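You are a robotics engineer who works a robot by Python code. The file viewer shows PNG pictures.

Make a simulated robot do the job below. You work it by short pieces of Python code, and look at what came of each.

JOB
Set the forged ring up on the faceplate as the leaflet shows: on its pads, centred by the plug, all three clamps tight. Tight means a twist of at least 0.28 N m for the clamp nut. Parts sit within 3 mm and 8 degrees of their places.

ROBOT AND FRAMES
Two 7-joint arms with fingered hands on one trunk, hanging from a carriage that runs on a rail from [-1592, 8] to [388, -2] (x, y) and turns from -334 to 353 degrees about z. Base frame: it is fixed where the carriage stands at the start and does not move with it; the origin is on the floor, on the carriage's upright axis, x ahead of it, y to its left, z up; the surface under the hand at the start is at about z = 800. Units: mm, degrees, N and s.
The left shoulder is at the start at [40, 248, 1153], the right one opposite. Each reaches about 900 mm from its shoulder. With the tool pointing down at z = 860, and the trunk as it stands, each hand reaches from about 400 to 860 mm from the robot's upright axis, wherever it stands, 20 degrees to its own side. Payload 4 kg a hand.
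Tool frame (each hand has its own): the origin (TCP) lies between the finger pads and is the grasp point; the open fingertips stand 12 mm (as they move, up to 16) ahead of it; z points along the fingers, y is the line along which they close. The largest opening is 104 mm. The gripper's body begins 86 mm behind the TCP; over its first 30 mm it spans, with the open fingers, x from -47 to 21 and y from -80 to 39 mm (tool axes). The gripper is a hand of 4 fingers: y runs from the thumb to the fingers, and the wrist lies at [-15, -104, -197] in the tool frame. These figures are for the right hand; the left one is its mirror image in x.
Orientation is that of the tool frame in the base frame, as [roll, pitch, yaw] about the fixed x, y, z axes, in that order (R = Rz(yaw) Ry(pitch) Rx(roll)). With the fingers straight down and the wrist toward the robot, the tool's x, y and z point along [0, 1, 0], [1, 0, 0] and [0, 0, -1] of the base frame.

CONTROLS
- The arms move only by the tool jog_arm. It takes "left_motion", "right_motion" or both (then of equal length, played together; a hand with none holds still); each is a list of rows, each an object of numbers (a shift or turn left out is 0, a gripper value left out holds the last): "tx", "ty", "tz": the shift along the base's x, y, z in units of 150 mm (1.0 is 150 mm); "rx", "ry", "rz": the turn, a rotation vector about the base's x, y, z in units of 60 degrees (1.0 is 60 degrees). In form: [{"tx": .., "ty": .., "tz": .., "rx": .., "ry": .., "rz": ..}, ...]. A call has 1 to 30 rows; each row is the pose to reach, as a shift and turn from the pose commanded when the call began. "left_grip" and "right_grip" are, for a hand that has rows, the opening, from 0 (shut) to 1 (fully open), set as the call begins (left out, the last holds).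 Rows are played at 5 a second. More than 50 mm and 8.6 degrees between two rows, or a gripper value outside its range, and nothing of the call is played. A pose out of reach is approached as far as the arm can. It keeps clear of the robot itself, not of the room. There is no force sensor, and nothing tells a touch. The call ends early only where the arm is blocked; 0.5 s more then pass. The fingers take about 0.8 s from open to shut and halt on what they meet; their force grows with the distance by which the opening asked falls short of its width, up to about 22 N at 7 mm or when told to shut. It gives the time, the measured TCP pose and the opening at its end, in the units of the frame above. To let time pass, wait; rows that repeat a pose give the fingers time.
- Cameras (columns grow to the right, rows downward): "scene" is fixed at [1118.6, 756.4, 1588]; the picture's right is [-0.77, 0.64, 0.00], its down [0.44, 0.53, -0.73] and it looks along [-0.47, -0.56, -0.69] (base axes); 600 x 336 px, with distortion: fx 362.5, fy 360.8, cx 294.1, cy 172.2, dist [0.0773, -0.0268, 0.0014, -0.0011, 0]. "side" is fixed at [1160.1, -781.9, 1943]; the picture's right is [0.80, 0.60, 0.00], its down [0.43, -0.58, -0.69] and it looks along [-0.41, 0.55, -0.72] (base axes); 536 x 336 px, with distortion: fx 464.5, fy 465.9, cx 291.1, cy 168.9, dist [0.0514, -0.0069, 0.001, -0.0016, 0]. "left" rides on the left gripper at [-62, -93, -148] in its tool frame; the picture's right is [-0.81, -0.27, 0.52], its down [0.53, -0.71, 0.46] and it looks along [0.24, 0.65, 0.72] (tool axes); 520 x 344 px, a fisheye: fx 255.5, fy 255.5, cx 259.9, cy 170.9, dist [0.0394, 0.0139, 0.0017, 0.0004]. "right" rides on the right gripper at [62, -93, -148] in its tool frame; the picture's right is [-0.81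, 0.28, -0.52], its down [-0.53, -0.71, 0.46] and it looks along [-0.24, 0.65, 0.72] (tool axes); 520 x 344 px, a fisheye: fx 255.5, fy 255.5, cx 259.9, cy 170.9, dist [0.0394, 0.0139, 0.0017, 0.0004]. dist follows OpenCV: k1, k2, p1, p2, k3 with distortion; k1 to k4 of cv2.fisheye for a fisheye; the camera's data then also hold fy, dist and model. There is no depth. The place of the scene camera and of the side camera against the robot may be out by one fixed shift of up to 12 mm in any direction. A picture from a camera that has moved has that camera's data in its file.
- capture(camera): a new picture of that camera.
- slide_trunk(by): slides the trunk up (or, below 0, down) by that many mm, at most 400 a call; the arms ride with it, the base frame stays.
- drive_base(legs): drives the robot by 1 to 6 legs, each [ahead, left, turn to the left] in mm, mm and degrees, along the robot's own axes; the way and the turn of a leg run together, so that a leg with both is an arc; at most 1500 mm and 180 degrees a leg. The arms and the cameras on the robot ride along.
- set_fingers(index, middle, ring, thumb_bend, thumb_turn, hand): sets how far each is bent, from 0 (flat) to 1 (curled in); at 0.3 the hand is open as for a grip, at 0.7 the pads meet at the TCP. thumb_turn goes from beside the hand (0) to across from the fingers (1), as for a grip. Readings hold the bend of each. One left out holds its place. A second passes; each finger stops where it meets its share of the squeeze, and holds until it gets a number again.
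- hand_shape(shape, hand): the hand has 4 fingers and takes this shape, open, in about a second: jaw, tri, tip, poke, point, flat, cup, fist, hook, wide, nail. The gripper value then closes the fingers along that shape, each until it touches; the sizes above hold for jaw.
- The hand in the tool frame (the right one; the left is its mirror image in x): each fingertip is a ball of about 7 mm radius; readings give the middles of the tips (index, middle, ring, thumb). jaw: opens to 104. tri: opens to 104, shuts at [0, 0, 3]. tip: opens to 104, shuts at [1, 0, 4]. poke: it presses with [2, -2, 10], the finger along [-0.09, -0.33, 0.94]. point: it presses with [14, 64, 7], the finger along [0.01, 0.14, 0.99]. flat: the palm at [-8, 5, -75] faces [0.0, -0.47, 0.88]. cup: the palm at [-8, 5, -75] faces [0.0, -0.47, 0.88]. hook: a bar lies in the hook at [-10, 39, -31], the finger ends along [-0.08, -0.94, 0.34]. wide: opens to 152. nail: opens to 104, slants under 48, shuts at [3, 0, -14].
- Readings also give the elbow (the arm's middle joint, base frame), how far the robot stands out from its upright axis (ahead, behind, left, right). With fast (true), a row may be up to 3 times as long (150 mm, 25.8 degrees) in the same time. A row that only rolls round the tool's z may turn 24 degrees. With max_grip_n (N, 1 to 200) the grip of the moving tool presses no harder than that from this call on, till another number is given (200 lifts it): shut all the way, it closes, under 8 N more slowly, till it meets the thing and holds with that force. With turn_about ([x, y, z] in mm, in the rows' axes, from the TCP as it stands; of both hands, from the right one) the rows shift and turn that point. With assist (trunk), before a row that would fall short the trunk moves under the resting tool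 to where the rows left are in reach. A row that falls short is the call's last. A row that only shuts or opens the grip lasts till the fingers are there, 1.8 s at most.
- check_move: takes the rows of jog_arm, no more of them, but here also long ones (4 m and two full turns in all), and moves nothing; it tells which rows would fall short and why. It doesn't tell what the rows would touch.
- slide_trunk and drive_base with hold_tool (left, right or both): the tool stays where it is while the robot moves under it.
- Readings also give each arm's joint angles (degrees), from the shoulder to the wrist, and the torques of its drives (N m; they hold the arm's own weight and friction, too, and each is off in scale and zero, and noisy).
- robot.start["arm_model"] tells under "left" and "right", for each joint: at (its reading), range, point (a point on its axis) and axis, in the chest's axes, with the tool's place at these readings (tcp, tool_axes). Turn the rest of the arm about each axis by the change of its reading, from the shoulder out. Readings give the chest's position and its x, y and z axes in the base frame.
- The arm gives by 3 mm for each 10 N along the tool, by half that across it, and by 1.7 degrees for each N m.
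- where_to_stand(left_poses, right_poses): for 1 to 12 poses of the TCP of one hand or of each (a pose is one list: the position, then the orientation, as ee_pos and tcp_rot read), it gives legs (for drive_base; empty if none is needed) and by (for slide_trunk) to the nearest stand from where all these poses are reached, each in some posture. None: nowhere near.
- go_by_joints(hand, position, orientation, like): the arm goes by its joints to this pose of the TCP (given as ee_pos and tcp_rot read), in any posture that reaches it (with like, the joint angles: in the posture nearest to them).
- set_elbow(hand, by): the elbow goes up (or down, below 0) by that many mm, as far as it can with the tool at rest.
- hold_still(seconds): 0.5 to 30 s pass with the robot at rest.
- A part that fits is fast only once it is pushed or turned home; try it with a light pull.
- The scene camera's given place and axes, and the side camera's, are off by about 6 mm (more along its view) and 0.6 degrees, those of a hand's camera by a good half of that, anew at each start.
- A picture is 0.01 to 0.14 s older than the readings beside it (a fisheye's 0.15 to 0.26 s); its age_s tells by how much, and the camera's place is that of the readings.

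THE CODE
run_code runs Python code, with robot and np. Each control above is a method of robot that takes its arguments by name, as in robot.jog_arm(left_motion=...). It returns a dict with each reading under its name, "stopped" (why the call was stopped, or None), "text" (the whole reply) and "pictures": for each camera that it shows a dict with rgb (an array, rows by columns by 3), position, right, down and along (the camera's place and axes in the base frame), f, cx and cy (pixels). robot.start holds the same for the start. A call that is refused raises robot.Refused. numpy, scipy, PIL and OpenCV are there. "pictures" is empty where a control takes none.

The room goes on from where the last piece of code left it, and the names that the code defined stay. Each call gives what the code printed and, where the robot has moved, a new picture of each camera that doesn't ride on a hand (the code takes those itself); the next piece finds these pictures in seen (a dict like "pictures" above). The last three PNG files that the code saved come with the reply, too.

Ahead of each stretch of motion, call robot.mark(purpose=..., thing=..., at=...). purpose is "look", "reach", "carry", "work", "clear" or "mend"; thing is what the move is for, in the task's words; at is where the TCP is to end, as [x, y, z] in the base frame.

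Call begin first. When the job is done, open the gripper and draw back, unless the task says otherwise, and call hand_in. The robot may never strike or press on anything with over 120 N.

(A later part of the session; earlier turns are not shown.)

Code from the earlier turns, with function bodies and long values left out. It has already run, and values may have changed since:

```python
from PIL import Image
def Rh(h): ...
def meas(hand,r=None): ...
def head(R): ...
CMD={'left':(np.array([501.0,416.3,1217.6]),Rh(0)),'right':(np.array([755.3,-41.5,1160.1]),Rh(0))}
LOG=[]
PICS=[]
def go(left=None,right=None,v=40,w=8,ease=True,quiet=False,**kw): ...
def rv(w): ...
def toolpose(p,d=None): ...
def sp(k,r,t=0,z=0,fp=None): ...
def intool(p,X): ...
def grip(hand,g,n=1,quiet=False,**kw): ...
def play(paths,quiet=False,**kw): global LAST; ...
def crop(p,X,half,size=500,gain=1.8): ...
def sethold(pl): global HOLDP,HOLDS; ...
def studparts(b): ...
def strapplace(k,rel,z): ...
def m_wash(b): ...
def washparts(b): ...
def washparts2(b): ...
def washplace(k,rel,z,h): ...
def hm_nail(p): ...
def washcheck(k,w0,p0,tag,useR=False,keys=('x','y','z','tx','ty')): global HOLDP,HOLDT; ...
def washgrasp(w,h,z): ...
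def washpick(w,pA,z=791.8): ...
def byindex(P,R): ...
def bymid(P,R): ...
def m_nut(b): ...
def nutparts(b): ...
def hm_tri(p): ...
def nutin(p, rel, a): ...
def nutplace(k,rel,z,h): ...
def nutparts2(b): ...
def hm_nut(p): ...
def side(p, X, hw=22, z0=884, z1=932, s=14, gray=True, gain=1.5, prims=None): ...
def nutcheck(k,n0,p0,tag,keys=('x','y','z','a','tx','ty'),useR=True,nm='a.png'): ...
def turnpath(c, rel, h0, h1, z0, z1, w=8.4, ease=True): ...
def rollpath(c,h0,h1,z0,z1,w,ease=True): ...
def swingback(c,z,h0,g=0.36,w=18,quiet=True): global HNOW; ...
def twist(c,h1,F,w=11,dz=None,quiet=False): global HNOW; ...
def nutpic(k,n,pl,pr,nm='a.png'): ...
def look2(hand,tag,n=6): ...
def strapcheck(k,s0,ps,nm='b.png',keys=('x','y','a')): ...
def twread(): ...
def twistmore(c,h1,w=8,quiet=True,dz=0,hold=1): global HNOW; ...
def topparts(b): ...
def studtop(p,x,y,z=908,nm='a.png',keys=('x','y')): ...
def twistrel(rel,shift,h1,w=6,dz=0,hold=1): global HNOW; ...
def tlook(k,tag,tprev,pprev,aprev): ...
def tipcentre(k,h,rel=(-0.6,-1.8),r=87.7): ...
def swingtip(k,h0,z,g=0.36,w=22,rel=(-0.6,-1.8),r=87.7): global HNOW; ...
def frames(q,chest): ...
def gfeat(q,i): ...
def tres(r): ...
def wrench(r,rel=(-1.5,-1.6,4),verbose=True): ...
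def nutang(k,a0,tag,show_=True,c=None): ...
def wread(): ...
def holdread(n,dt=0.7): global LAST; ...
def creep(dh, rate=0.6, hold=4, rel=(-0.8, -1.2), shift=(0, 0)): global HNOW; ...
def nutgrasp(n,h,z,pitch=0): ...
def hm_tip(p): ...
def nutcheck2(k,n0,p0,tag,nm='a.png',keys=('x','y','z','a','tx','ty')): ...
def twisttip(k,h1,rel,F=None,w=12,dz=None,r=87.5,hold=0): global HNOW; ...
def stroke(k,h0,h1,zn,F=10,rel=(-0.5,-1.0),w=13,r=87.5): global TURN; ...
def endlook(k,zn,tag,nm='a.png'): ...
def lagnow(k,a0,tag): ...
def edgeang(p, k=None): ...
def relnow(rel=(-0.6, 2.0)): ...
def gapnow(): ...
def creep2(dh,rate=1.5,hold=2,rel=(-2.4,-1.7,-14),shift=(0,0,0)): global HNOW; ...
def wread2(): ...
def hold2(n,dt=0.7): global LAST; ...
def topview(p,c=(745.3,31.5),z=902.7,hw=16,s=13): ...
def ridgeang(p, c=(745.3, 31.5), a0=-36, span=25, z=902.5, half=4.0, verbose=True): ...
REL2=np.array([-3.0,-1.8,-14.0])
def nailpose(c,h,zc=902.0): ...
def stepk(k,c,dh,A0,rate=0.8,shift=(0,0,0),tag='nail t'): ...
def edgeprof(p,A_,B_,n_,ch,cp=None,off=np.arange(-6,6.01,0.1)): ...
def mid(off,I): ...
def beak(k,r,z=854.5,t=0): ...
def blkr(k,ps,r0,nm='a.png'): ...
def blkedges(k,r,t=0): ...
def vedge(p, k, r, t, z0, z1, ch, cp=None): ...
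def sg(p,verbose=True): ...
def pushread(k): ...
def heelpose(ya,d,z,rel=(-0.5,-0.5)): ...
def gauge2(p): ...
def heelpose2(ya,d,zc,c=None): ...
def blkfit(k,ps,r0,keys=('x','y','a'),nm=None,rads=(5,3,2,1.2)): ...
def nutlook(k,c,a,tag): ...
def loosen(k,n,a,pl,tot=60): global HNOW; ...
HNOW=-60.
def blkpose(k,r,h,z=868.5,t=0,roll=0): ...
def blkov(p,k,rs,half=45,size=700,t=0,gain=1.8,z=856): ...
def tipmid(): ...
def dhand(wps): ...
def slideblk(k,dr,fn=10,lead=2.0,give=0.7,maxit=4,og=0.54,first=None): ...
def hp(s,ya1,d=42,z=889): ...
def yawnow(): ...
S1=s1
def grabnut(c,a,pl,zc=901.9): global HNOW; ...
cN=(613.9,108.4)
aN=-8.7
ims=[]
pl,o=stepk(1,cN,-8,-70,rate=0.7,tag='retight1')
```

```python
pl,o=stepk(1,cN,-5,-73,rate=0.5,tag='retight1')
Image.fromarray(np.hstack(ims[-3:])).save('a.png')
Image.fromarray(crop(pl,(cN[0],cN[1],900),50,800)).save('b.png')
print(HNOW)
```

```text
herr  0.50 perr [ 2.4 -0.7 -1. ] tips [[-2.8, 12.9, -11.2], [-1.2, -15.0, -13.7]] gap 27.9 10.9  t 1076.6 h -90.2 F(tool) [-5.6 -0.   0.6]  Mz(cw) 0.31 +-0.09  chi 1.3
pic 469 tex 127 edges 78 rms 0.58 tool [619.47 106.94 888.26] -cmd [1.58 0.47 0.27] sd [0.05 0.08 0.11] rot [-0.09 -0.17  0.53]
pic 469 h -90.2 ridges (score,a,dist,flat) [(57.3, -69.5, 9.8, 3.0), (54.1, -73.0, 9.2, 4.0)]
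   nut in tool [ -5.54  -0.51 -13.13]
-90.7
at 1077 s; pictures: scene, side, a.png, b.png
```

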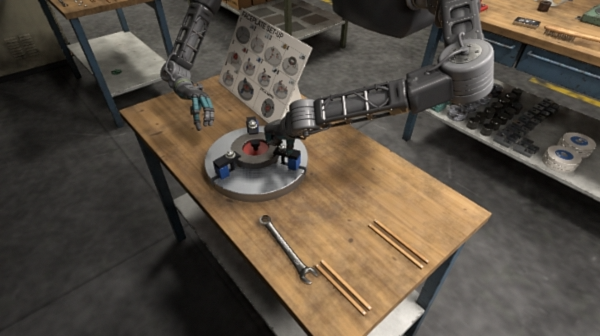

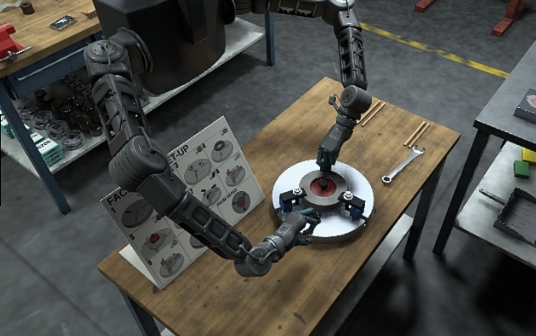

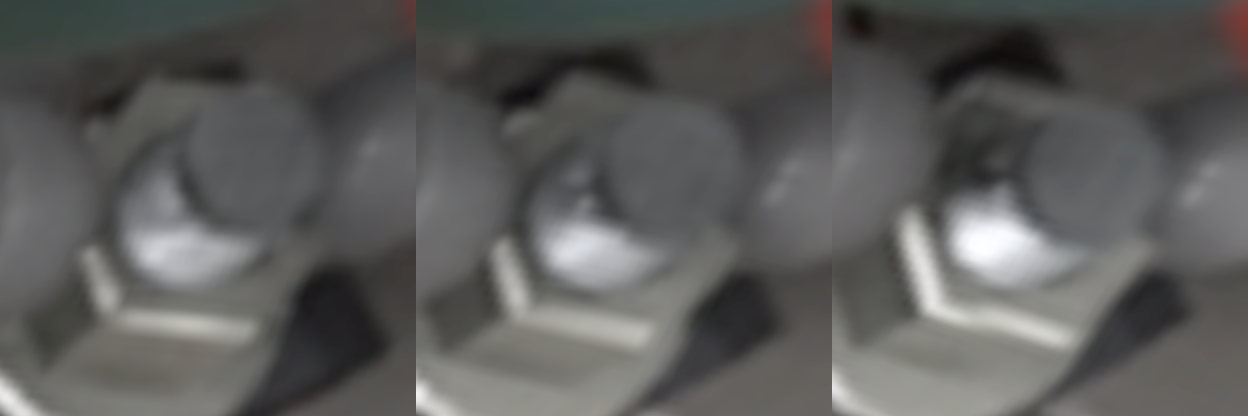

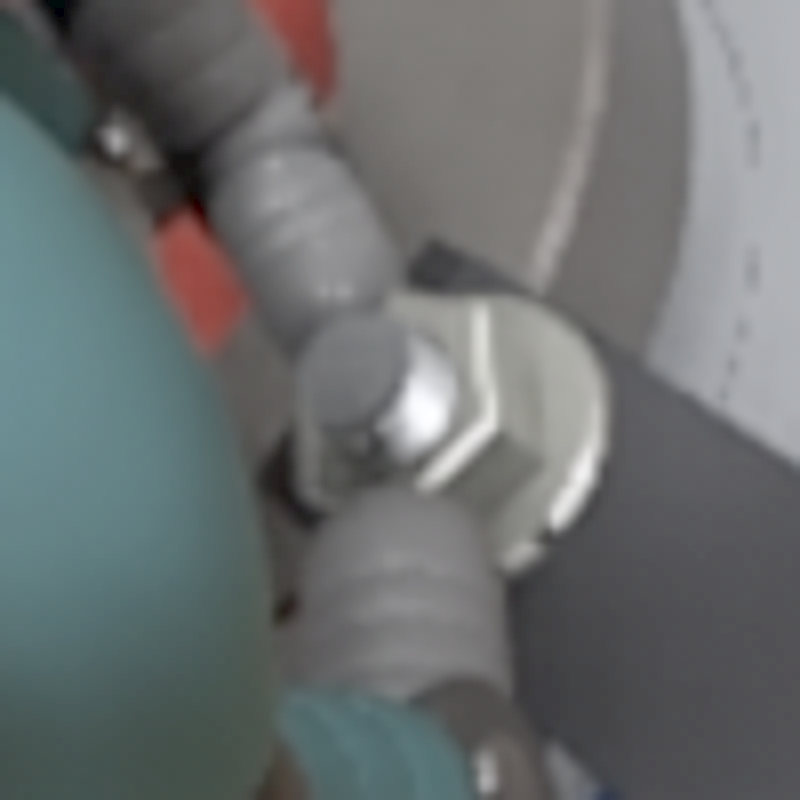

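```python
X,R=CMD['left']; aG=-69.0
Xn,Rn=nailpose(cN,aG,zc=901.7); Xn=Xn-np.array([0.4,0.5,0.1])
robot.mark(purpose='work',thing='nut of the second clamp',at=[float(v) for v in Xn])
P=[(X,R)]*2
for s in (0.1,0.35,0.65,0.9,1,1):
    Rs=rv([0,0,(aG-HNOW)*s])@R; c=(X+R@REL2)*(1-s)+(Xn+Rn@REL2)*s; P.append((c-Rs@REL2,Rs))
play({'left':P},True,left_grip=0.30,max_grip_n=200); HNOW=aG
wread2()
n,pl,o=nutlook(1,cN,-73,'retight1 regrip')
print(intool(pl,np.array([n['x'],n['y'],901.9])),intool(pl,np.array([cN[0],cN[1],901.9])))
```

```text
herr -0.20 perr [-1.1 -0.3 -0.8] tips [[-2.9, 22.7, -13.8], [-1.9, -23.9, -14.5]] gap 46.6 31.6  t 1079.0 h -69.2 F(tool) [ 0.7 -0.1  0.7]  Mz(cw) 0.07 +-0.10  chi 1.5
pic 470 tex 103 edges 96 rms 0.68 tool [615.96 106.34 887.89] -cmd [-1.34 -0.04  0.13] sd [0.07 0.06 0.04] rot [ 0.12  0.17 -1.03]
x=613.50(0.10) y=109.06(0.09) a=-74.56(1.38) n 81 rms 0.91
nut r,t [88.71  0.28]
pic 470 h -70.0 ridges (score,a,dist,flat) [(54.6, -74.5, 8.8, 3.0), (36.5, -72.0, 8.6, 4.0)]
[ -1.41  -2.45 -14.2 ] [ -1.26  -1.69 -14.15]
at 1079 s; pictures: scene, side, b.png
```

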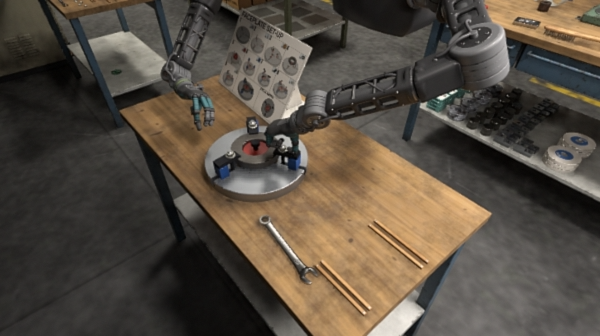

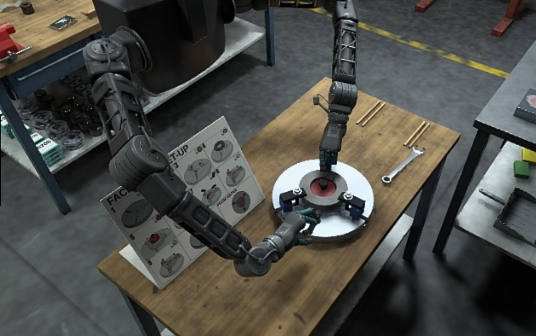

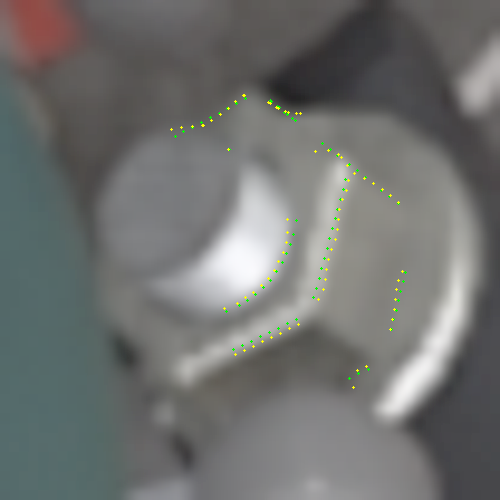

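```python
grip('left',0,max_grip_n=10,quiet=True); wread2(); ims=[]
if 28<gapnow()<33:
    play({'left':[CMD['left']]*2},True,left_grip=0,max_grip_n=200)
    pl,o=stepk(1,cN,-17,-73,rate=0.9,tag='retight1b')
    Image.fromarray(np.hstack(ims[-3:])).save('a.png')
    Image.fromarray(crop(pl,(cN[0],cN[1],900),50,800)).save('b.png')
print(HNOW)
```

```text
herr -0.40 perr [-1.  -0.9  0.8] tips [[-3.2, 14.3, -13.2], [-2.3, -15.8, -15.1]] gap 30.1 13.7  t 1080.8 h -69.4 F(tool) [0.4 1.4 0.1]  Mz(cw) -0.12 +-0.10  chi 0.7
herr  0.60 perr [ 0.9 -2.1 -2. ] tips [[-2.8, 12.4, -13.0], [-6.5, -15.8, -14.3]] gap 28.2 11.5  t 1086.0 h -85.4 F(tool) [0.6 1.9 5.5]  Mz(cw) 0.30 +-0.09  chi 2.2
pic 471 tex 122 edges 79 rms 0.56 tool [617.1  106.76 888.71] -cmd [0.42 1.42 0.95] sd [0.05 0.08 0.08] rot [ 0.16 -0.19  0.68]
pic 471 h -85.3 ridges (score,a,dist,flat) [(3.1, -63.0, 10.0, 3.0), (62.7, -73.5, 9.0, 4.0)]
   nut in tool [ -3.01  -1.04 -12.7 ]
-86.0
at 1086 s; pictures: scene, side, a.png, b.png
```

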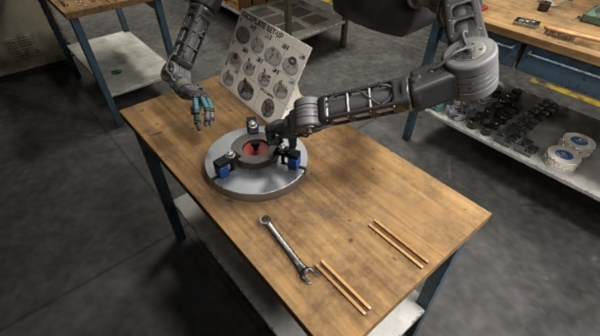

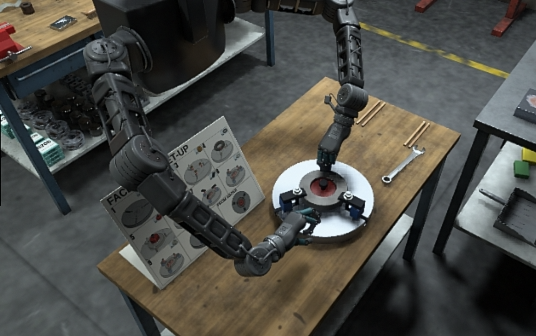

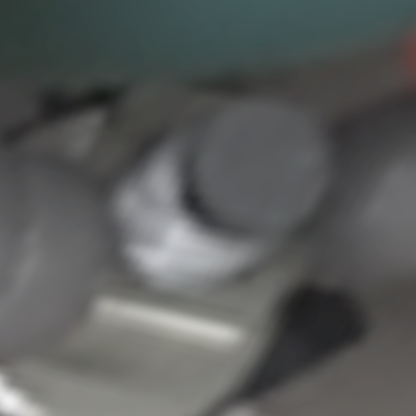

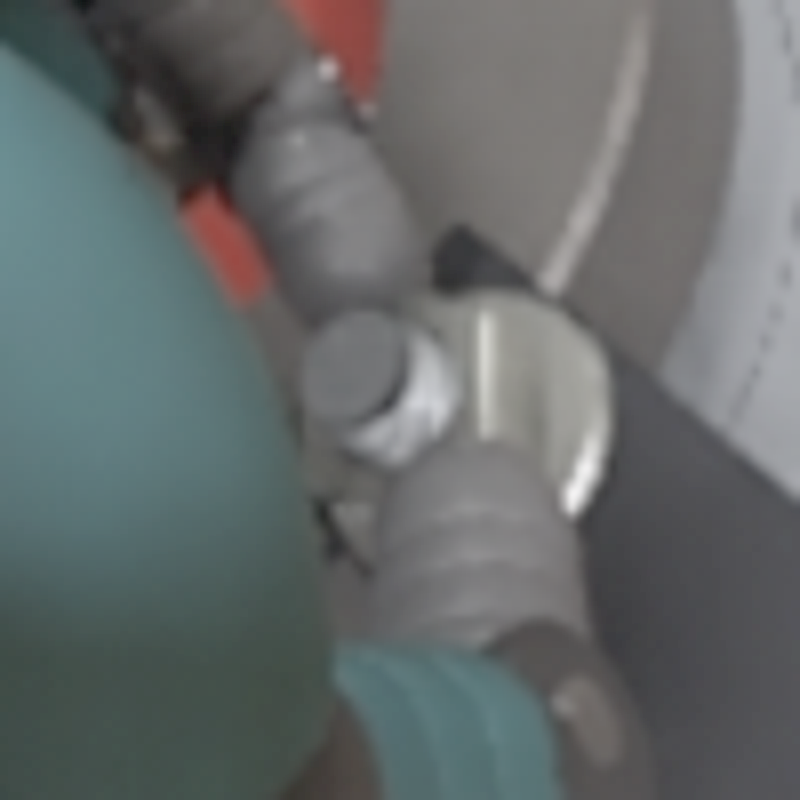

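```python
pl,o=stepk(1,cN,-6,-74,rate=0.6,tag='retight1b')
Image.fromarray(np.hstack(ims[-3:])).save('a.png')
Image.fromarray(crop(pl,(cN[0],cN[1],900),50,800)).save('b.png')
print(HNOW)
```

```text
herr  0.40 perr [-1.  -1.8 -1.2] tips [[-2.8, 12.4, -13.0], [-6.0, -17.2, -13.8]] gap 29.6 11.6  t 1088.7 h -91.6 F(tool) [3.5 2.2 6.4]  Mz(cw) 0.28 +-0.09  chi 1.4
pic 472 tex 133 edges 74 rms 0.59 tool [614.83 106.17 888.94] -cmd [-1.58  1.15  1.18] sd [0.05 0.08 0.1 ] rot [0.19 0.21 0.49]
pic 472 h -91.5 ridges (score,a,dist,flat) [(4.7, -64.0, 10.2, 3.0), (52.0, -72.0, 9.2, 4.0)]
   nut in tool [ -1.03  -1.38 -12.47]
-92.0
at 1089 s; pictures: scene, side, a.png, b.png
```

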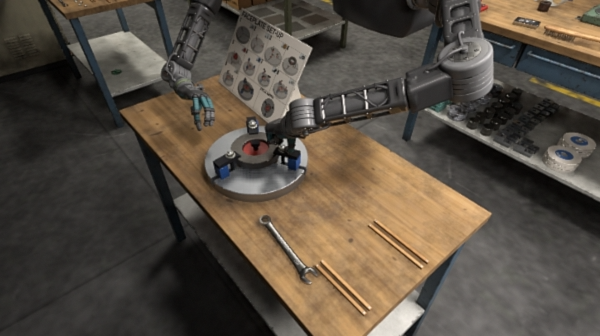

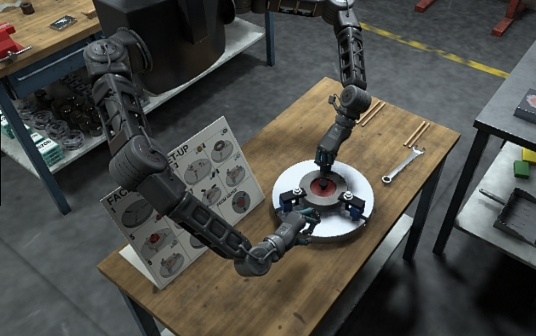

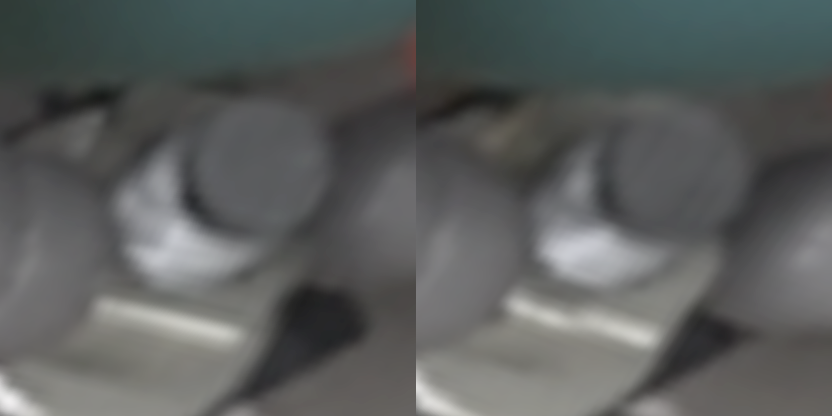

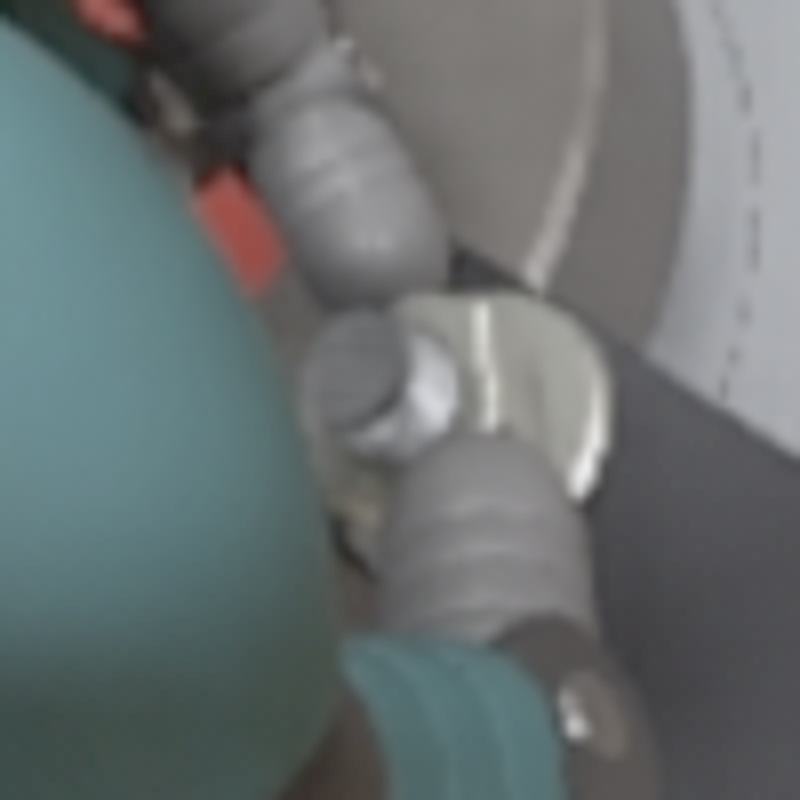

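```python
for i,l in enumerate(LOG):
    r=l['r']
    if r.get('left_shape')!='nail' or r['time_s']<600 or 'left' not in l['moved']: continue
    t=np.array(r['left_fingertips']); 
    if t[0,1]-t[3,1]>35: continue
    X,R=meas('left',r); k=int(np.argmin([np.linalg.norm(X[:2]-sp(j,87.5,0,0)[:2]) for j in range(3)]))
    w=wrench(r,rel=(-2.4,-1.7,-14),verbose=False); c=sp(k,87.7,0,901.3)
    print(i,'t %.0f k%d h %.1f'%(r['time_s'],k,head(R)),'Mz %.2f'%-w[5],'F',np.round(R.T@w[:3],1),'tips',t[[0,3]].tolist(),'nut',np.round(R.T@(c-X),1),'cmdnut',np.round(l['cmd']['left'][1].T@(c-l['cmd']['left'][0]),1))
```

```text
[ -1.3  -2.6 -12.3] cmdnut [ -2.7  -2.1 -13.4]
381 t 831 k2 h -74.1 Mz -0.01 F [0.1 2.1 1.2] tips [[-3.4, 13.2, -13.2], [-4.0, -15.9, -14.7]] nut [ -2.4  -1.7 -14.1] cmdnut [ -3.3  -3.  -13.4]
382 t 832 k2 h -74.0 Mz -0.04 F [0.5 2.1 2.7] tips [[-3.4, 13.2, -13.2], [-2.8, -16.1, -14.5]] nut [ -3.6  -1.3 -13. ] cmdnut [ -3.3  -3.  -13.4]
383 t 834 k2 h -80.6 Mz 0.06 F [-0.9  2.2  3.1] tips [[-3.4, 13.1, -12.4], [-4.2, -16.5, -14.2]] nut [ -4.1  -1.3 -12.7] cmdnut [ -3.4  -3.  -13.4]
384 t 836 k2 h -84.3 Mz 0.29 F [-2.2  0.3  2.8] tips [[-3.4, 13.1, -12.4], [-5.4, -16.6, -13.4]] nut [ -4.2  -1.2 -12.6] cmdnut [ -3.5  -3.  -13.4]
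385 t 836 k2 h -84.3 Mz 0.29 F [-1.8  0.2  3.7] tips [[-3.4, 13.1, -12.4], [-5.4, -16.6, -13.4]] nut [ -4.2  -1.2 -12.6] cmdnut [ -3.5  -3.  -13.4]
386 t 837 k2 h -84.3 Mz 0.23 F [-1.9  0.   2.8] tips [[-3.4, 13.1, -12.4], [-4.8, -16.4, -14.3]] nut [ -4.1  -1.1 -12.7] cmdnut [ -3.5  -3.  -13.4]
387 t 839 k2 h -87.4 Mz 0.45 F [-2.1  2.9  3.9] tips [[-3.4, 13.1, -12.4], [-4.7, -17.2, -13.8]] nut [ -3.1  -2.3 -12. ] cmdnut [ -3.2  -3.  -13.4]
388 t 840 k2 h -87.4 Mz 0.39 F [-1.6  2.9  4.3] tips [[-3.4, 13.1, -12.4], [-4.7, -17.2, -13.8]] nut [ -2.9  -2.3 -12. ] cmdnut [ -3.2  -3.  -13.4]
389 t 840 k2 h -87.4 Mz 0.34 F [-2.   2.5  4. ] tips [[-3.4, 13.1, -12.4], [-4.7, -17.2, -13.8]] nut [ -2.9  -2.3 -12. ] cmdnut [ -3.2  -3.  -13.4]
390 t 841 k2 h -87.4 Mz 0.43 F [-1.4  2.7  4.5] tips [[-3.4, 13.1, -12.4], [-4.7, -17.2, -13.8]] nut [ -2.9  -2.3 -12. ] cmdnut [ -3.2  -3.  -13.4]
394 t 848 k1 h -74.0 Mz -0.02 F [-0.3  1.1  0.7] tips [[-3.3, 13.2, -12.9], [-2.6, -16.1, -13.7]] nut [ -1.   -1.5 -12.2] cmdnut [ -2.7  -0.5 -12.9]
395 t 849 k1 h -73.8 Mz 0.01 F [-1.   1.2  2.5] tips [[-4.6, 12.0, -11.6], [-2.8, -16.4, -13.7]] nut [ -3.5   0.  -12.8] cmdnut [ -2.7  -0.5 -12.9]
396 t 852 k1 h -84.4 Mz 0.25 F [-3.4  0.1  1.4] tips [[-3.9, 12.8, -11.8], [-5.1, -16.6, -13.6]] nut [ -3.8   0.4 -12.6] cmdnut [ -2.5  -0.5 -12.9]
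397 t 852 k1 h -84.4 Mz 0.25 F [-3.3  0.5  2.1] tips [[-3.9, 12.8, -11.8], [-5.1, -16.6, -13.6]] nut [ -3.8   0.4 -12.6] cmdnut [ -2.5  -0.5 -12.9]
398 t 853 k1 h -84.4 Mz 0.24 F [-2.9  0.2  1.4] tips [[-3.9, 12.8, -11.8], [-5.1, -16.6, -13.6]] nut [ -3.7   0.4 -12.7] cmdnut [ -2.5  -0.5 -12.9]
399 t 855 k1 h -88.5 Mz 0.31 F [0.  0.6 3.5] tips [[-3.3, 12.7, -11.8], [-5.1, -16.6, -13.6]] nut [ -2.1  -0.1 -12.9] cmdnut [ -3.   -0.5 -12.9]
400 t 856 k1 h -88.4 Mz 0.41 F [-0.2  0.1  3. ] tips [[-3.3, 12.7, -11.8], [-5.1, -16.6, -13.6]] nut [ -2.1  -0.1 -13. ] cmdnut [ -3.   -0.5 -12.9]
401 t 856 k1 h -88.4 Mz 0.34 F [ 0.2 -0.3  2.7] tips [[-3.3, 12.7, -11.8], [-5.1, -16.6, -13.6]] nut [ -1.9  -0.1 -13. ] cmdnut [ -3.   -0.5 -12.9]
402 t 857 k1 h -88.4 Mz 0.40 F [ 0.3 -0.4  2.4] tips [[-3.3, 12.7, -11.8], [-5.1, -16.6, -13.6]] nut [ -1.9  -0.1 -13. ] cmdnut [ -3.   -0.5 -12.9]
403 t 859 k1 h -91.6 Mz 0.50 F [3.2 1.4 4.4] tips [[-3.3, 12.7, -11.8], [-5.1, -16.6, -13.6]] nut [ -2.   -0.2 -13. ] cmdnut [ -3.9  -0.5 -12.9]
404 t 860 k1 h -91.6 Mz 0.36 F [2.6 0.5 3. ] tips [[-3.3, 12.7, -11.8], [-5.1, -16.6, -13.6]] nut [ -2.   -0.2 -13. ] cmdnut [ -3.9  -0.5 -12.9]
405 t 860 k1 h -91.6 Mz 0.37 F [2.9 0.9 4.2] tips [[-3.7, 12.9, -12.0], [-5.1, -16.6, -13.6]] nut [ -2.   -0.2 -13. ] cmdnut [ -3.9  -0.5 -12.9]
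406 t 861 k1 h -91.6 Mz 0.41 F [3.1 1.1 4.1] tips [[-3.7, 12.9, -12.0], [-5.1, -16.6, -13.6]] nut [ -2.   -0.2 -13. ] cmdnut [ -3.9  -0.5 -12.9]
419 t 913 k1 h -27.1 Mz -0.06 F [-1.1 -0.1  1.5] tips [[-4.8, 12.8, -12.4], [-3.3, -17.1, -15.8]] nut [ -2.8  -0.6 -12.5] cmdnut [ -3.1  -2.2 -13.2]
420 t 914 k1 h -27.2 Mz 0.05 F [-0.4  2.   3.5] tips [[-2.9, 13.4, -14.3], [-1.4, -16.0, -14.6]] nut [ -4.1  -1.  -12.2] cmdnut [ -3.1  -2.2 -13.2]
421 t 916 k1 h -17.9 Mz -0.27 F [3.7 2.7 4.3] tips [[-2.6, 12.8, -12.3], [0.0, -15.1, -13.1]] nut [ -1.4  -1.1 -13. ] cmdnut [ -3.   -2.2 -13.2]
422 t 917 k1 h -17.9 Mz -0.19 F [3.9 1.9 2.9] tips [[-2.6, 12.8, -12.3], [0.0, -15.1, -13.1]] nut [ -1.4  -1.1 -13. ] cmdnut [ -3.   -2.2 -13.2]
423 t 918 k1 h -17.9 Mz -0.27 F [4.1 1.5 2.6] tips [[-2.6, 12.8, -12.3], [0.0, -15.1, -13.1]] nut [ -1.4  -1.1 -13. ] cmdnut [ -3.   -2.2 -13.2]
424 t 920 k1 h -12.5 Mz -0.26 F [1.6 2.8 4.9] tips [[-2.6, 12.8, -12.3], [0.0, -15.1, -13.1]] nut [ -3.6  -1.6 -12.5] cmdnut [ -3.   -2.2 -13.2]
425 t 922 k1 h -7.8 Mz -0.22 F [0.2 1.5 4.5] tips [[-2.6, 12.8, -12.3], [-2.8, -15.9, -13.9]] nut [ -2.1  -1.1 -12.5] cmdnut [ -2.9  -2.2 -13.2]
426 t 926 k1 h 30.9 Mz -0.08 F [-2.6  0.5  3.6] tips [[-2.6, 12.8, -12.3], [-4.5, -16.4, -15.0]] nut [ -4.7  -1.5 -11.4] cmdnut [ -2.7  -2.1 -13.2]
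434 t 973 k2 h -72.2 Mz 0.03 F [-0.3  0.4  1.8] tips [[-2.8, 12.8, -12.6], [-2.8, -17.2, -14.3]] nut [ -1.7  -2.1 -12.2] cmdnut [ -2.4  -2.6 -13.4]
435 t 974 k2 h -72.1 Mz 0.03 F [2.6 2.  3. ] tips [[-3.7, 13.0, -13.1], [-0.7, -15.2, -14.1]] nut [ -0.5  -1.3 -13.5] cmdnut [ -2.4  -2.6 -13.4]
436 t 976 k2 h -61.3 Mz -0.29 F [1.8 2.  3.2] tips [[-3.7, 13.0, -13.1], [-0.7, -15.2, -14.1]] nut [ -1.4  -1.8 -13.3] cmdnut [ -2.3  -2.4 -13.4]
437 t 978 k2 h -55.4 Mz -0.20 F [0.9 1.3 2.5] tips [[-3.7, 13.0, -13.1], [-2.7, -16.5, -14.8]] nut [ -1.1  -1.1 -13.2] cmdnut [ -2.2  -2.4 -13.4]
438 t 979 k2 h -48.7 Mz -0.26 F [-1.8  1.2  4.1] tips [[-2.7, 12.8, -13.3], [-4.6, -16.5, -13.5]] nut [ -3.9  -1.1 -11.9] cmdnut [ -2.2  -2.3 -13.4]
439 t 982 k2 h -12.2 Mz -0.07 F [-3.7  1.1  3.4] tips [[-2.7, 12.8, -13.3], [-5.2, -16.4, -15.4]] nut [ -3.4  -1.4 -12.8] cmdnut [ -2.1  -1.7 -13.3]
443 t 991 k0 h -49.3 Mz -0.10 F [-0.7 -0.9  2.4] tips [[-4.5, 14.2, -13.2], [-3.1, -16.0, -14.7]] nut [ -3.9  -0.6 -12.5] cmdnut [ -3.8  -2.1 -12.4]
444 t 991 k0 h -49.2 Mz 0.00 F [-0.3 -1.2  2.6] tips [[-3.1, 14.1, -13.1], [-3.1, -16.0, -14.7]] nut [ -3.7  -0.8 -12.2] cmdnut [ -3.8  -2.1 -12.4]
445 t 994 k0 h -38.6 Mz -0.35 F [ 3.4 -0.7  2.1] tips [[-3.1, 14.2, -11.6], [-0.2, -15.1, -13.2]] nut [ -2.3  -2.9 -12.1] cmdnut [ -3.7  -2.2 -12.4]
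446 t 995 k0 h -32.9 Mz -0.23 F [ 2.9 -0.8  2.4] tips [[-2.7, 13.1, -11.6], [-0.2, -15.1, -13.2]] nut [ -2.4  -3.2 -12.1] cmdnut [ -3.7  -2.3 -12.4]
447 t 997 k0 h -25.5 Mz -0.26 F [ 0.8 -2.9  1.6] tips [[-2.7, 13.1, -11.6], [-1.6, -15.7, -13.6]] nut [ -3.2  -3.  -11.1] cmdnut [ -3.6  -2.4 -12.4]
448 t 999 k0 h 4.1 Mz -0.09 F [-0.   1.3  4.4] tips [[-2.7, 13.1, -11.6], [-5.2, -15.9, -13.8]] nut [ -4.5  -2.3 -11.7] cmdnut [ -3.3  -2.6 -12.4]
481 t 1061 k1 h -8.8 Mz 0.06 F [-0.2  0.5  1.5] tips [[-2.5, 13.0, -13.0], [-2.0, -16.5, -14.9]] nut [ -2.9  -0.6 -14.1] cmdnut [ -4.   -2.4 -13.5]
482 t 1061 k1 h -8.9 Mz 0.05 F [-0.7  1.4  2.6] tips [[-2.5, 13.0, -13.0], [-2.0, -16.5, -14.9]] nut [ -2.8  -0.6 -14. ] cmdnut [ -4.   -2.4 -13.5]
483 t 1064 k1 h -38.7 Mz 0.04 F [-0.1  1.3  0.7] tips [[-3.3, 13.6, -11.8], [-4.2, -17.0, -14.0]] nut [ -3.9  -1.4 -12.8] cmdnut [ -4.2  -1.8 -13.5]
484 t 1067 k1 h -60.7 Mz 0.13 F [0.4 2.5 2.2] tips [[-3.0, 12.8, -12.9], [-3.1, -15.9, -14.5]] nut [ -4.3  -0.5 -14.3] cmdnut [ -4.1  -1.3 -13.4]
485 t 1071 k1 h -77.1 Mz 0.27 F [-1.1  0.5  3. ] tips [[-3.0, 12.8, -12.9], [-0.2, -15.9, -13.4]] nut [ -2.7   1.1 -13.5] cmdnut [ -3.9  -1.1 -13.4]
486 t 1074 k1 h -85.3 Mz 0.33 F [-3.6  1.  -0.2] tips [[-2.8, 12.9, -11.2], [-2.0, -17.3, -13.6]] nut [ -2.9   1.  -13.3] cmdnut [ -3.8  -0.9 -13.4]
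487 t 1077 k1 h -90.2 Mz 0.31 F [-5.6 -0.   0.6] tips [[-2.8, 12.9, -11.2], [-1.2, -15.0, -13.7]] nut [ -6.   -0.2 -12.5] cmdnut [ -3.7  -0.9 -13.4]
489 t 1081 k1 h -69.4 Mz -0.12 F [0.4 1.4 0.1] tips [[-3.2, 14.3, -13.2], [-2.3, -15.8, -15.1]] nut [ -1.2  -1.1 -14.5] cmdnut [ -2.2  -2.  -13.7]
490 t 1082 k1 h -69.4 Mz 0.02 F [0.8 1.7 1.2] tips [[-2.8, 12.4, -13.0], [-2.3, -15.8, -15.1]] nut [ -1.   -1.2 -14.2] cmdnut [ -2.2  -2.  -13.7]
491 t 1086 k1 h -85.4 Mz 0.30 F [0.6 1.9 5.5] tips [[-2.8, 12.4, -13.0], [-6.5, -15.8, -14.3]] nut [ -3.   -0.2 -11.8] cmdnut [ -2.2  -2.2 -13.7]
492 t 1089 k1 h -91.6 Mz 0.28 F [3.5 2.2 6.4] tips [[-2.8, 12.4, -13.0], [-6.0, -17.2, -13.8]] nut [ -1.3  -0.5 -12.6] cmdnut [ -2.3  -2.3 -13.7]
at 1089 s; pictures: none, as the robot has not moved
```

```python
for p in PICS[380:]:
    if p['cam']!='left' or 'd' not in p: continue
    t=p['tips']
    if t[0,2]>-5 or t[0,1]-t[3,1]>35: continue
    X,R=toolpose(p); k=int(np.argmin([np.linalg.norm(X[:2]-sp(j,87.5,0,0)[:2]) for j in range(3)]))
    c={0:(745.3,31.5),1:(614.0,108.5),2:(613.4,-43.7)}[k]
    print(p['id'],p['tag'],'k',k,'h %.1f'%head(R),'nut in tool',np.round(intool(p,np.array([c[0],c[1],901.3])),1),'tips',t[[0,3]].tolist(),'off',np.round(R.T@(X-p['cmd'][0]),1))
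```

```text
387 N3 nail pinch k 0 h -33.9 nut in tool [ -2.1  -1.5 -13.5] tips [[-3.3, 13.5, -13.0], [-2.1, -16.3, -14.6]] off [-0.4 -0.7 -0.6]
389 N3 nail full k 0 h -34.0 nut in tool [ -2.9  -1.1 -14. ] tips [[-3.3, 13.5, -13.0], [-2.1, -16.3, -14.6]] off [ 0.2 -1.1 -1.2]
391 N3 nail t1 k 0 h -41.6 nut in tool [ -3.7  -1.1 -14.3] tips [[-3.3, 13.5, -13.0], [-3.8, -16.8, -15.9]] off [ 1.1 -1.1 -0.1]
392 N3 nail t2 k 0 h -47.5 nut in tool [ -3.5  -1.  -13.9] tips [[-3.3, 13.5, -13.0], [-4.9, -15.5, -15.3]] off [ 0.9 -1.2 -0.5]
393 N3 nail t k 0 h -54.6 nut in tool [ -3.6  -1.1 -14.1] tips [[-3.3, 13.5, -13.0], [-4.9, -15.5, -15.3]] off [ 0.8 -1.  -0.2]
394 N3 nail t k 0 h -61.5 nut in tool [ -3.6  -1.8 -14.4] tips [[-4.0, 13.4, -13.0], [-3.9, -15.7, -15.1]] off [ 0.8 -0.3  0. ]
395 N3 nail t k 0 h -65.6 nut in tool [ -2.9  -1.6 -14.2] tips [[-3.4, 13.8, -13.1], [-2.9, -16.6, -13.5]] off [ 0.  -0.5  0.8]
396 N3 nail t k 0 h -69.4 nut in tool [ -2.7  -1.6 -14.2] tips [[-3.4, 13.8, -13.1], [-2.9, -16.6, -13.5]] off [-0.1 -0.4  0.8]
397 N3 nail t k 0 h -73.4 nut in tool [ -2.3  -1.4 -13.7] tips [[-3.4, 13.8, -13.1], [-2.9, -16.6, -13.5]] off [-0.5 -0.6  0.3]
398 N3 nail t k 0 h -77.5 nut in tool [ -1.1  -1.5 -13.6] tips [[-3.6, 14.1, -12.2], [-2.9, -16.6, -13.5]] off [-1.7 -0.5  0.2]
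402 nail t k 2 h -80.6 nut in tool [ -4.   -2.  -12.7] tips [[-3.4, 13.1, -12.4], [-4.2, -16.5, -14.2]] off [ 0.4 -1.  -0.6]
403 nail t k 2 h -84.3 nut in tool [ -4.1  -1.8 -12.7] tips [[-3.4, 13.1, -12.4], [-5.4, -16.6, -13.4]] off [ 0.5 -1.1 -0.7]
404 nail t k 2 h -87.4 nut in tool [ -3.8  -1.8 -12.7] tips [[-3.4, 13.1, -12.4], [-4.7, -17.2, -13.8]] off [ 0.6 -1.2 -0.7]
406 nail t k 1 h -84.4 nut in tool [ -3.3  -0.7 -12.7] tips [[-3.9, 12.8, -11.8], [-5.1, -16.6, -13.6]] off [ 0.6 -0.1 -0.2]
407 nail t k 1 h -88.5 nut in tool [ -2.4  -0.7 -12.6] tips [[-3.3, 12.7, -11.8], [-5.1, -16.6, -13.6]] off [-0.8 -0.1 -0.3]
408 nail t k 1 h -91.5 nut in tool [ -2.5  -0.6 -12.8] tips [[-3.3, 12.7, -11.8], [-5.1, -16.6, -13.6]] off [-1.8 -0.1 -0.1]
416 blk1 push1 k 1 h -60.9 nut in tool [ 0.1 73.7 19. ] tips [[-6.7, -21.4, -10.1], [1.9, 18.0, -6.9]] off [-0.7  1.4  1.3]
424 nail t k 1 h -17.9 nut in tool [ -1.5  -2.2 -12.7] tips [[-2.6, 12.8, -12.3], [0.0, -15.1, -13.1]] off [-1.5 -0.3 -0.6]
425 nail t k 1 h -12.5 nut in tool [ -1.6  -2.2 -12.5] tips [[-2.6, 12.8, -12.3], [0.0, -15.1, -13.1]] off [-1.3 -0.3 -0.7]
426 nail t k 1 h -7.6 nut in tool [ -2.7  -2.4 -12.7] tips [[-2.6, 12.8, -12.3], [-2.8, -15.9, -13.9]] off [-0.1 -0.1 -0.6]
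427 nail t k 1 h 31.0 nut in tool [ -3.8  -2.1 -13. ] tips [[-2.6, 12.8, -12.3], [-4.5, -16.4, -15.0]] off [ 1.4 -0.  -0.3]
466 retight1 k 1 h -60.6 nut in tool [ -4.5  -1.1 -13.1] tips [[-3.0, 12.8, -12.9], [-3.1, -15.9, -14.5]] off [ 0.4 -0.6 -0.3]
467 retight1 k 1 h -77.1 nut in tool [ -4.3  -0.9 -13.3] tips [[-3.0, 12.8, -12.9], [-0.2, -15.9, -13.4]] off [ 0.3 -0.5 -0.1]
468 retight1 k 1 h -85.3 nut in tool [ -4.6  -0.7 -13.3] tips [[-2.8, 12.9, -11.2], [-2.0, -17.3, -13.6]] off [ 0.7 -0.5 -0.1]
469 retight1 k 1 h -90.2 nut in tool [ -5.4  -0.6 -13.1] tips [[-2.8, 12.9, -11.2], [-1.2, -15.0, -13.7]] off [ 1.6 -0.5 -0.3]
471 retight1b k 1 h -85.3 nut in tool [ -2.9  -1.1 -12.7] tips [[-2.8, 12.4, -13.0], [-6.5, -15.8, -14.3]] off [ 0.5 -1.3 -1. ]
472 retight1b k 1 h -91.5 nut in tool [ -0.9  -1.5 -12.5] tips [[-2.8, 12.4, -13.0], [-6.0, -17.2, -13.8]] off [-1.6 -1.  -1.2]
at 1089 s; pictures: none, as the robot has not moved
```

```python
def regrip(k,cN,aG,aN,off,zc=901.9,og=0.30):
    global HNOW
    X,R=CMD['left']; Xn,Rn=nailpose(cN,aG,zc=zc); Xn=Xn-np.array(off)
    P=[(X,R)]*2; n_=max(4,int(np.ceil(abs(aG-HNOW)/5)))
    for s in np.r_[(1-np.cos(np.arange(1,n_+1)/n_*np.pi))/2,1]:
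        Rs=rv([0,0,(aG-HNOW)*s])@R; c=(X+R@REL2)*(1-s)+(Xn+Rn@REL2)*s; P.append((c-Rs@REL2,Rs))
    play({'left':P},True,left_grip=og,max_grip_n=200); HNOW=aG
    wread2()
    n,pl,o=nutlook(k,cN,aN,'regrip')
    print('nut in tool',intool(pl,np.array([n['x'],n['y'],901.3])),intool(pl,np.array([cN[0],cN[1],901.3])))
    return n,pl,o
cN=(613.9,108.6)
robot.mark(purpose='work',thing='nut of the second clamp',at=[float(v) for v in nailpose(cN,-86)[0]])
n,pl,o=regrip(1,cN,-65.0,-73.5,(-0.7,0.6,0.1),zc=901.9)
```

```text
herr -0.20 perr [-1.9  0.1  0.2] tips [[-2.1, 22.1, -13.7], [-1.7, -23.8, -15.1]] gap 45.9 31.9  t 1091.3 h -65.2 F(tool) [ 0.5 -0.3 -0.3]  Mz(cw) 0.05 +-0.11  chi 2.8
pic 473 tex 94 edges 91 rms 0.66 tool [617.87 106.54 887.98] -cmd [-0.62 -0.21  0.02] sd [0.08 0.06 0.04] rot [-0.    0.16 -0.94]
x=614.00(0.11) y=108.90(0.08) a=-78.02(1.51) n 87 rms 1.00
nut r,t [88.32 -0.08]
pic 473 h -65.9 ridges (score,a,dist,flat) [(56.7, -75.0, 9.0, 3.0), (44.4, -72.0, 9.1, 4.0)]
nut in tool [ -2.6   -2.8  -13.54] [ -2.82  -2.57 -13.52]
at 1091 s; pictures: scene, side, b.png
```

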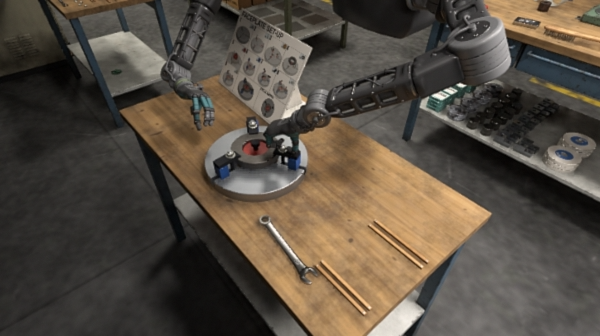

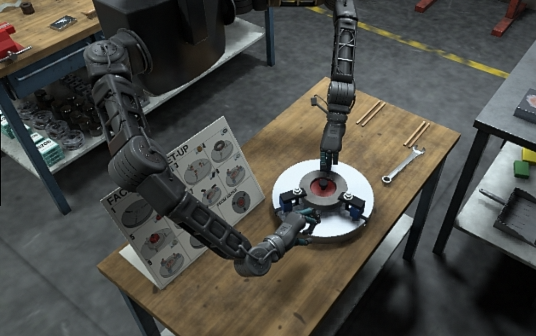

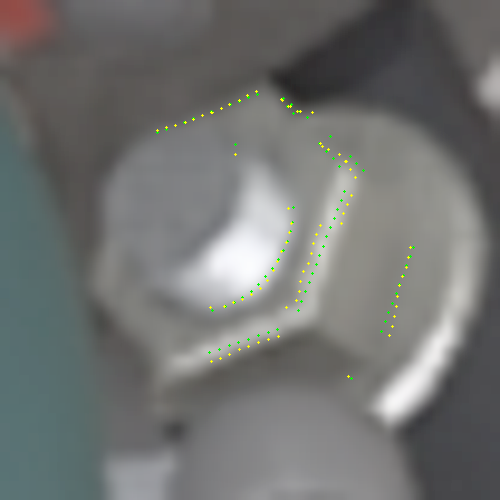

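```python
X,R=CMD['left']; X=X+R@np.array([0,-1.3,0])
play({'left':[(X,R)]*2},True,left_grip=0,max_grip_n=10); 
if gapnow()>33: grip('left',0,max_grip_n=10,quiet=True)
wread2(); ims=[]
if 28<gapnow()<33:
    play({'left':[CMD['left']]*2},True,left_grip=0,max_grip_n=200); wread2()
    pl,o=stepk(1,cN,-16,-73,rate=1.0,tag='retight1c')
    Image.fromarray(np.hstack(ims[-3:])).save('a.png')
    Image.fromarray(crop(pl,(cN[0],cN[1],900),50,800)).save('b.png')
print(HNOW)
```

```text
herr  0.10 perr [-0.9  1.1  1.2] tips [[-3.9, 14.3, -13.3], [-2.2, -18.1, -15.1]] gap 32.4 15.8  t 1092.2 h -64.9 F(tool) [ 0.7 -0.9 -0.1]  Mz(cw) -0.04 +-0.11  chi 2.0
herr -0.10 perr [-1.  -0.4 -0.3] tips [[-4.9, 13.6, -12.4], [-1.9, -16.0, -15.1]] gap 29.6 12.5  t 1093.2 h -65.1 F(tool) [1.5 0.9 0.4]  Mz(cw) -0.01 +-0.11  chi 0.7
herr  0.20 perr [-1.4 -0.   0.5] tips [[-2.9, 13.6, -12.6], [-5.3, -15.7, -14.4]] gap 29.3 11.4  t 1097.1 h -80.8 F(tool) [-0.6  1.7  1.9]  Mz(cw) -0.02 +-0.10  chi 1.0
pic 474 tex 117 edges 79 rms 0.62 tool [616.9  107.24 887.8 ] -cmd [-0.55  0.33 -0.07] sd [0.05 0.07 0.07] rot [-0.11  0.05  0.04]
pic 474 h -81.0 ridges (score,a,dist,flat) [(2.9, -63.5, 10.1, 3.0), (56.5, -71.0, 9.0, 4.0)]
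   nut in tool [ -2.76  -0.85 -13.6 ]
-81.0
at 1097 s; pictures: scene, side, a.png, b.png
```

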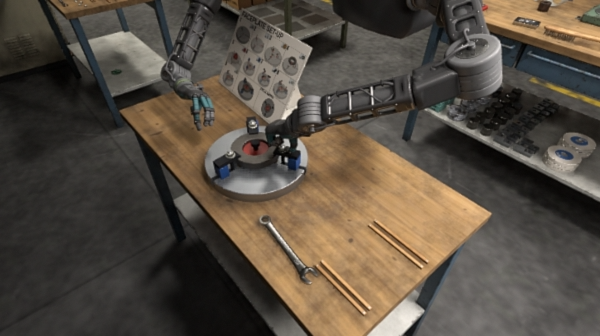

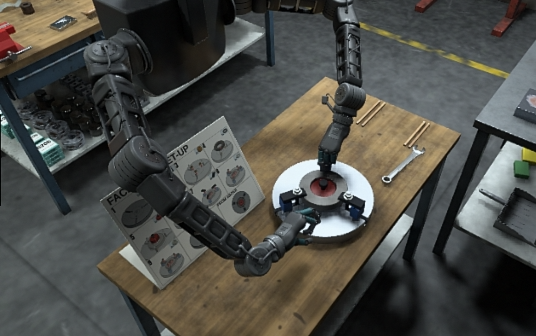

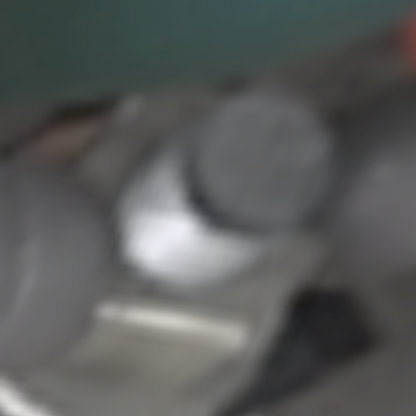

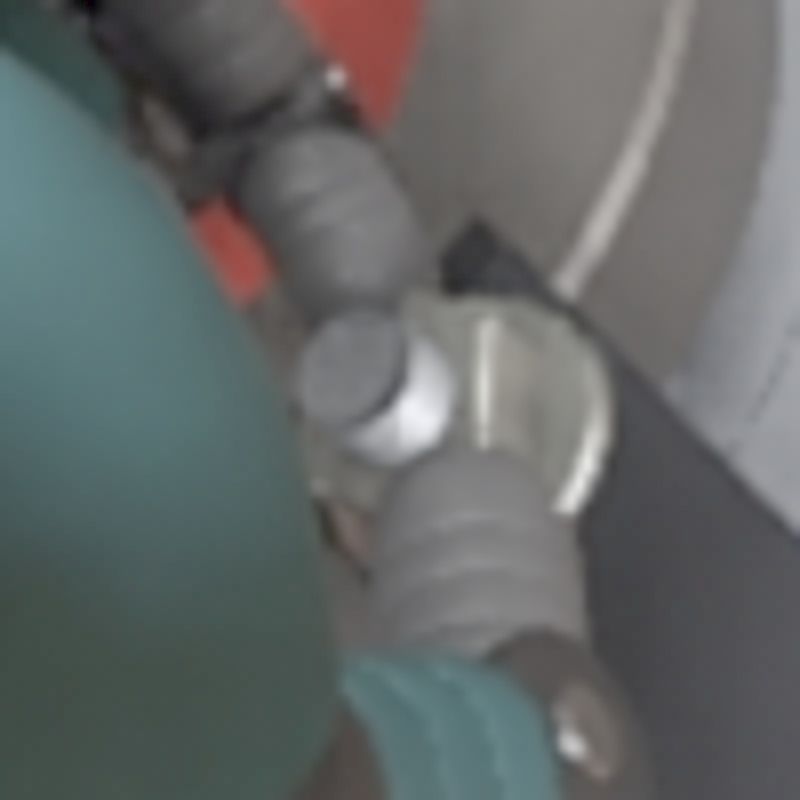

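```python
R=CMD['left'][1]
pl,o=stepk(1,cN,-6,-73,rate=0.6,shift=R@np.array([0.7,0,0])*[1,1,0],tag='retight1c')
Image.fromarray(np.hstack(ims[-3:])).save('a.png')
Image.fromarray(crop(pl,(cN[0],cN[1],900),50,800)).save('b.png')
print(HNOW)
```

```text
herr  0.60 perr [-1.9  0.2  0.4] tips [[-2.9, 13.6, -12.6], [-6.9, -15.8, -15.7]] gap 29.4 11.4  t 1099.8 h -86.4 F(tool) [ 1. -0.  3.]  Mz(cw) 0.37 +-0.09  chi 1.1
pic 475 tex 122 edges 77 rms 0.63 tool [616.77 106.95 887.79] -cmd [-1.11  0.28 -0.08] sd [0.05 0.08 0.11] rot [0.07 0.12 0.57]
pic 475 h -86.4 ridges (score,a,dist,flat) [(4.2, -64.5, 9.8, 3.0), (45.3, -73.0, 8.9, 4.0)]
   nut in tool [ -2.79  -0.89 -13.6 ]
-87.0
at 1100 s; pictures: scene, side, a.png, b.png
```

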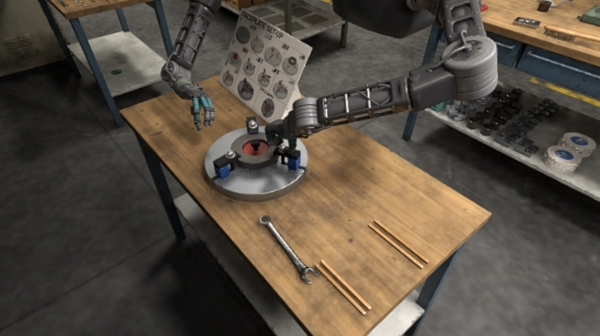

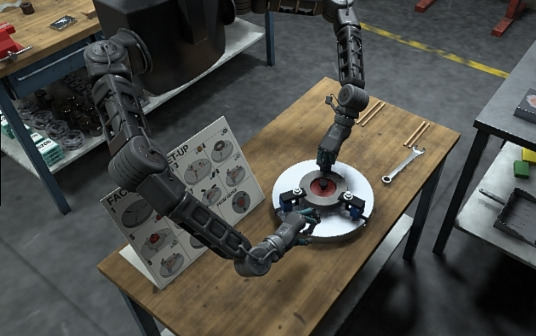

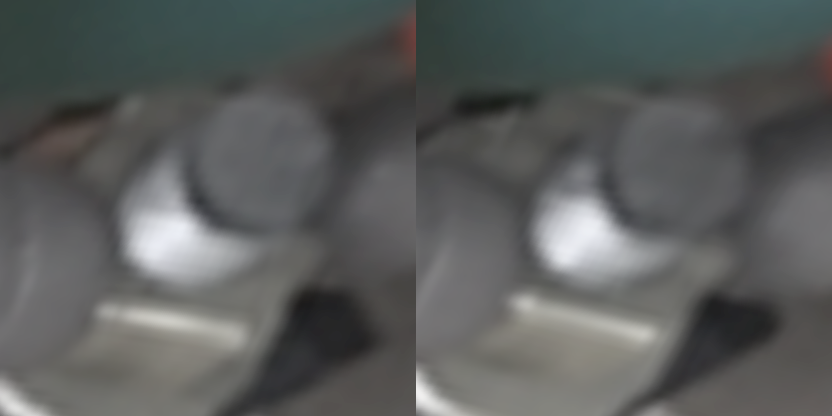

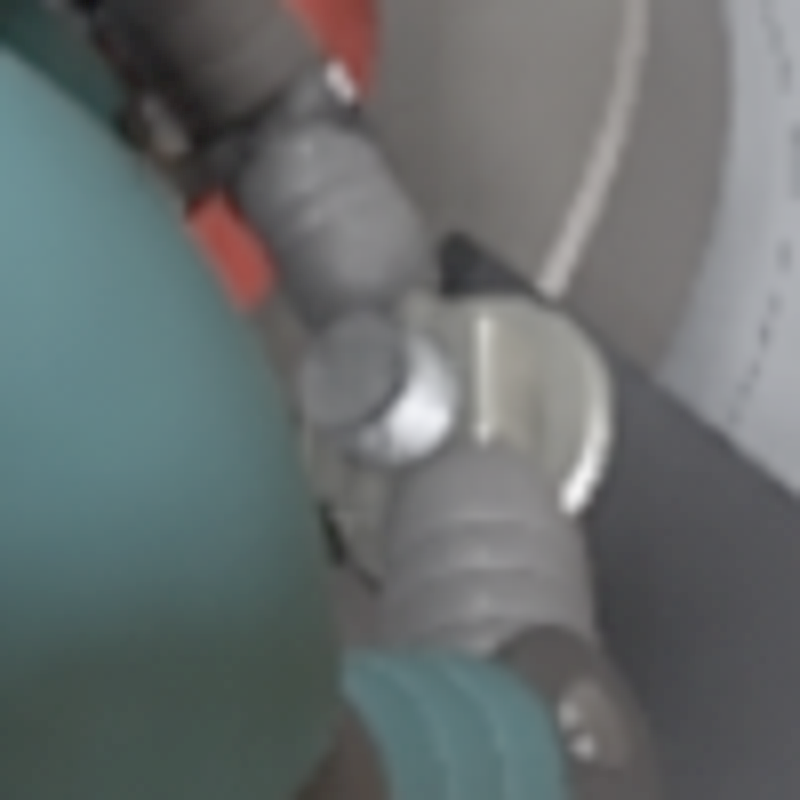

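```python
R=CMD['left'][1]
pl,o=stepk(1,cN,-5,-75,rate=0.55,shift=R@np.array([0.9,0,0])*[1,1,0],tag='retight1c')
Image.fromarray(np.hstack(ims[-3:])).save('a.png')
Image.fromarray(crop(pl,(cN[0],cN[1],900),50,800)).save('b.png')
print(HNOW)
```

```text
herr  0.60 perr [-1.9  0.6  0. ] tips [[-3.3, 12.8, -11.7], [-6.1, -16.9, -14.8]] gap 29.7 11.5  t 1102.5 h -91.4 F(tool) [4.  0.3 3.1]  Mz(cw) 0.45 +-0.09  chi 1.3
pic 476 tex 131 edges 72 rms 0.57 tool [616.09 106.44 887.96] -cmd [-2.45 -0.02  0.09] sd [0.05 0.08 0.1 ] rot [0.13 0.11 0.74]
pic 476 h -91.2 ridges (score,a,dist,flat) [(9.9, -65.0, 10.0, 3.0), (67.2, -77.0, 9.2, 4.0)]
   nut in tool [ -2.27  -1.21 -13.45]
-92.0
at 1103 s; pictures: scene, side, a.png, b.png
```

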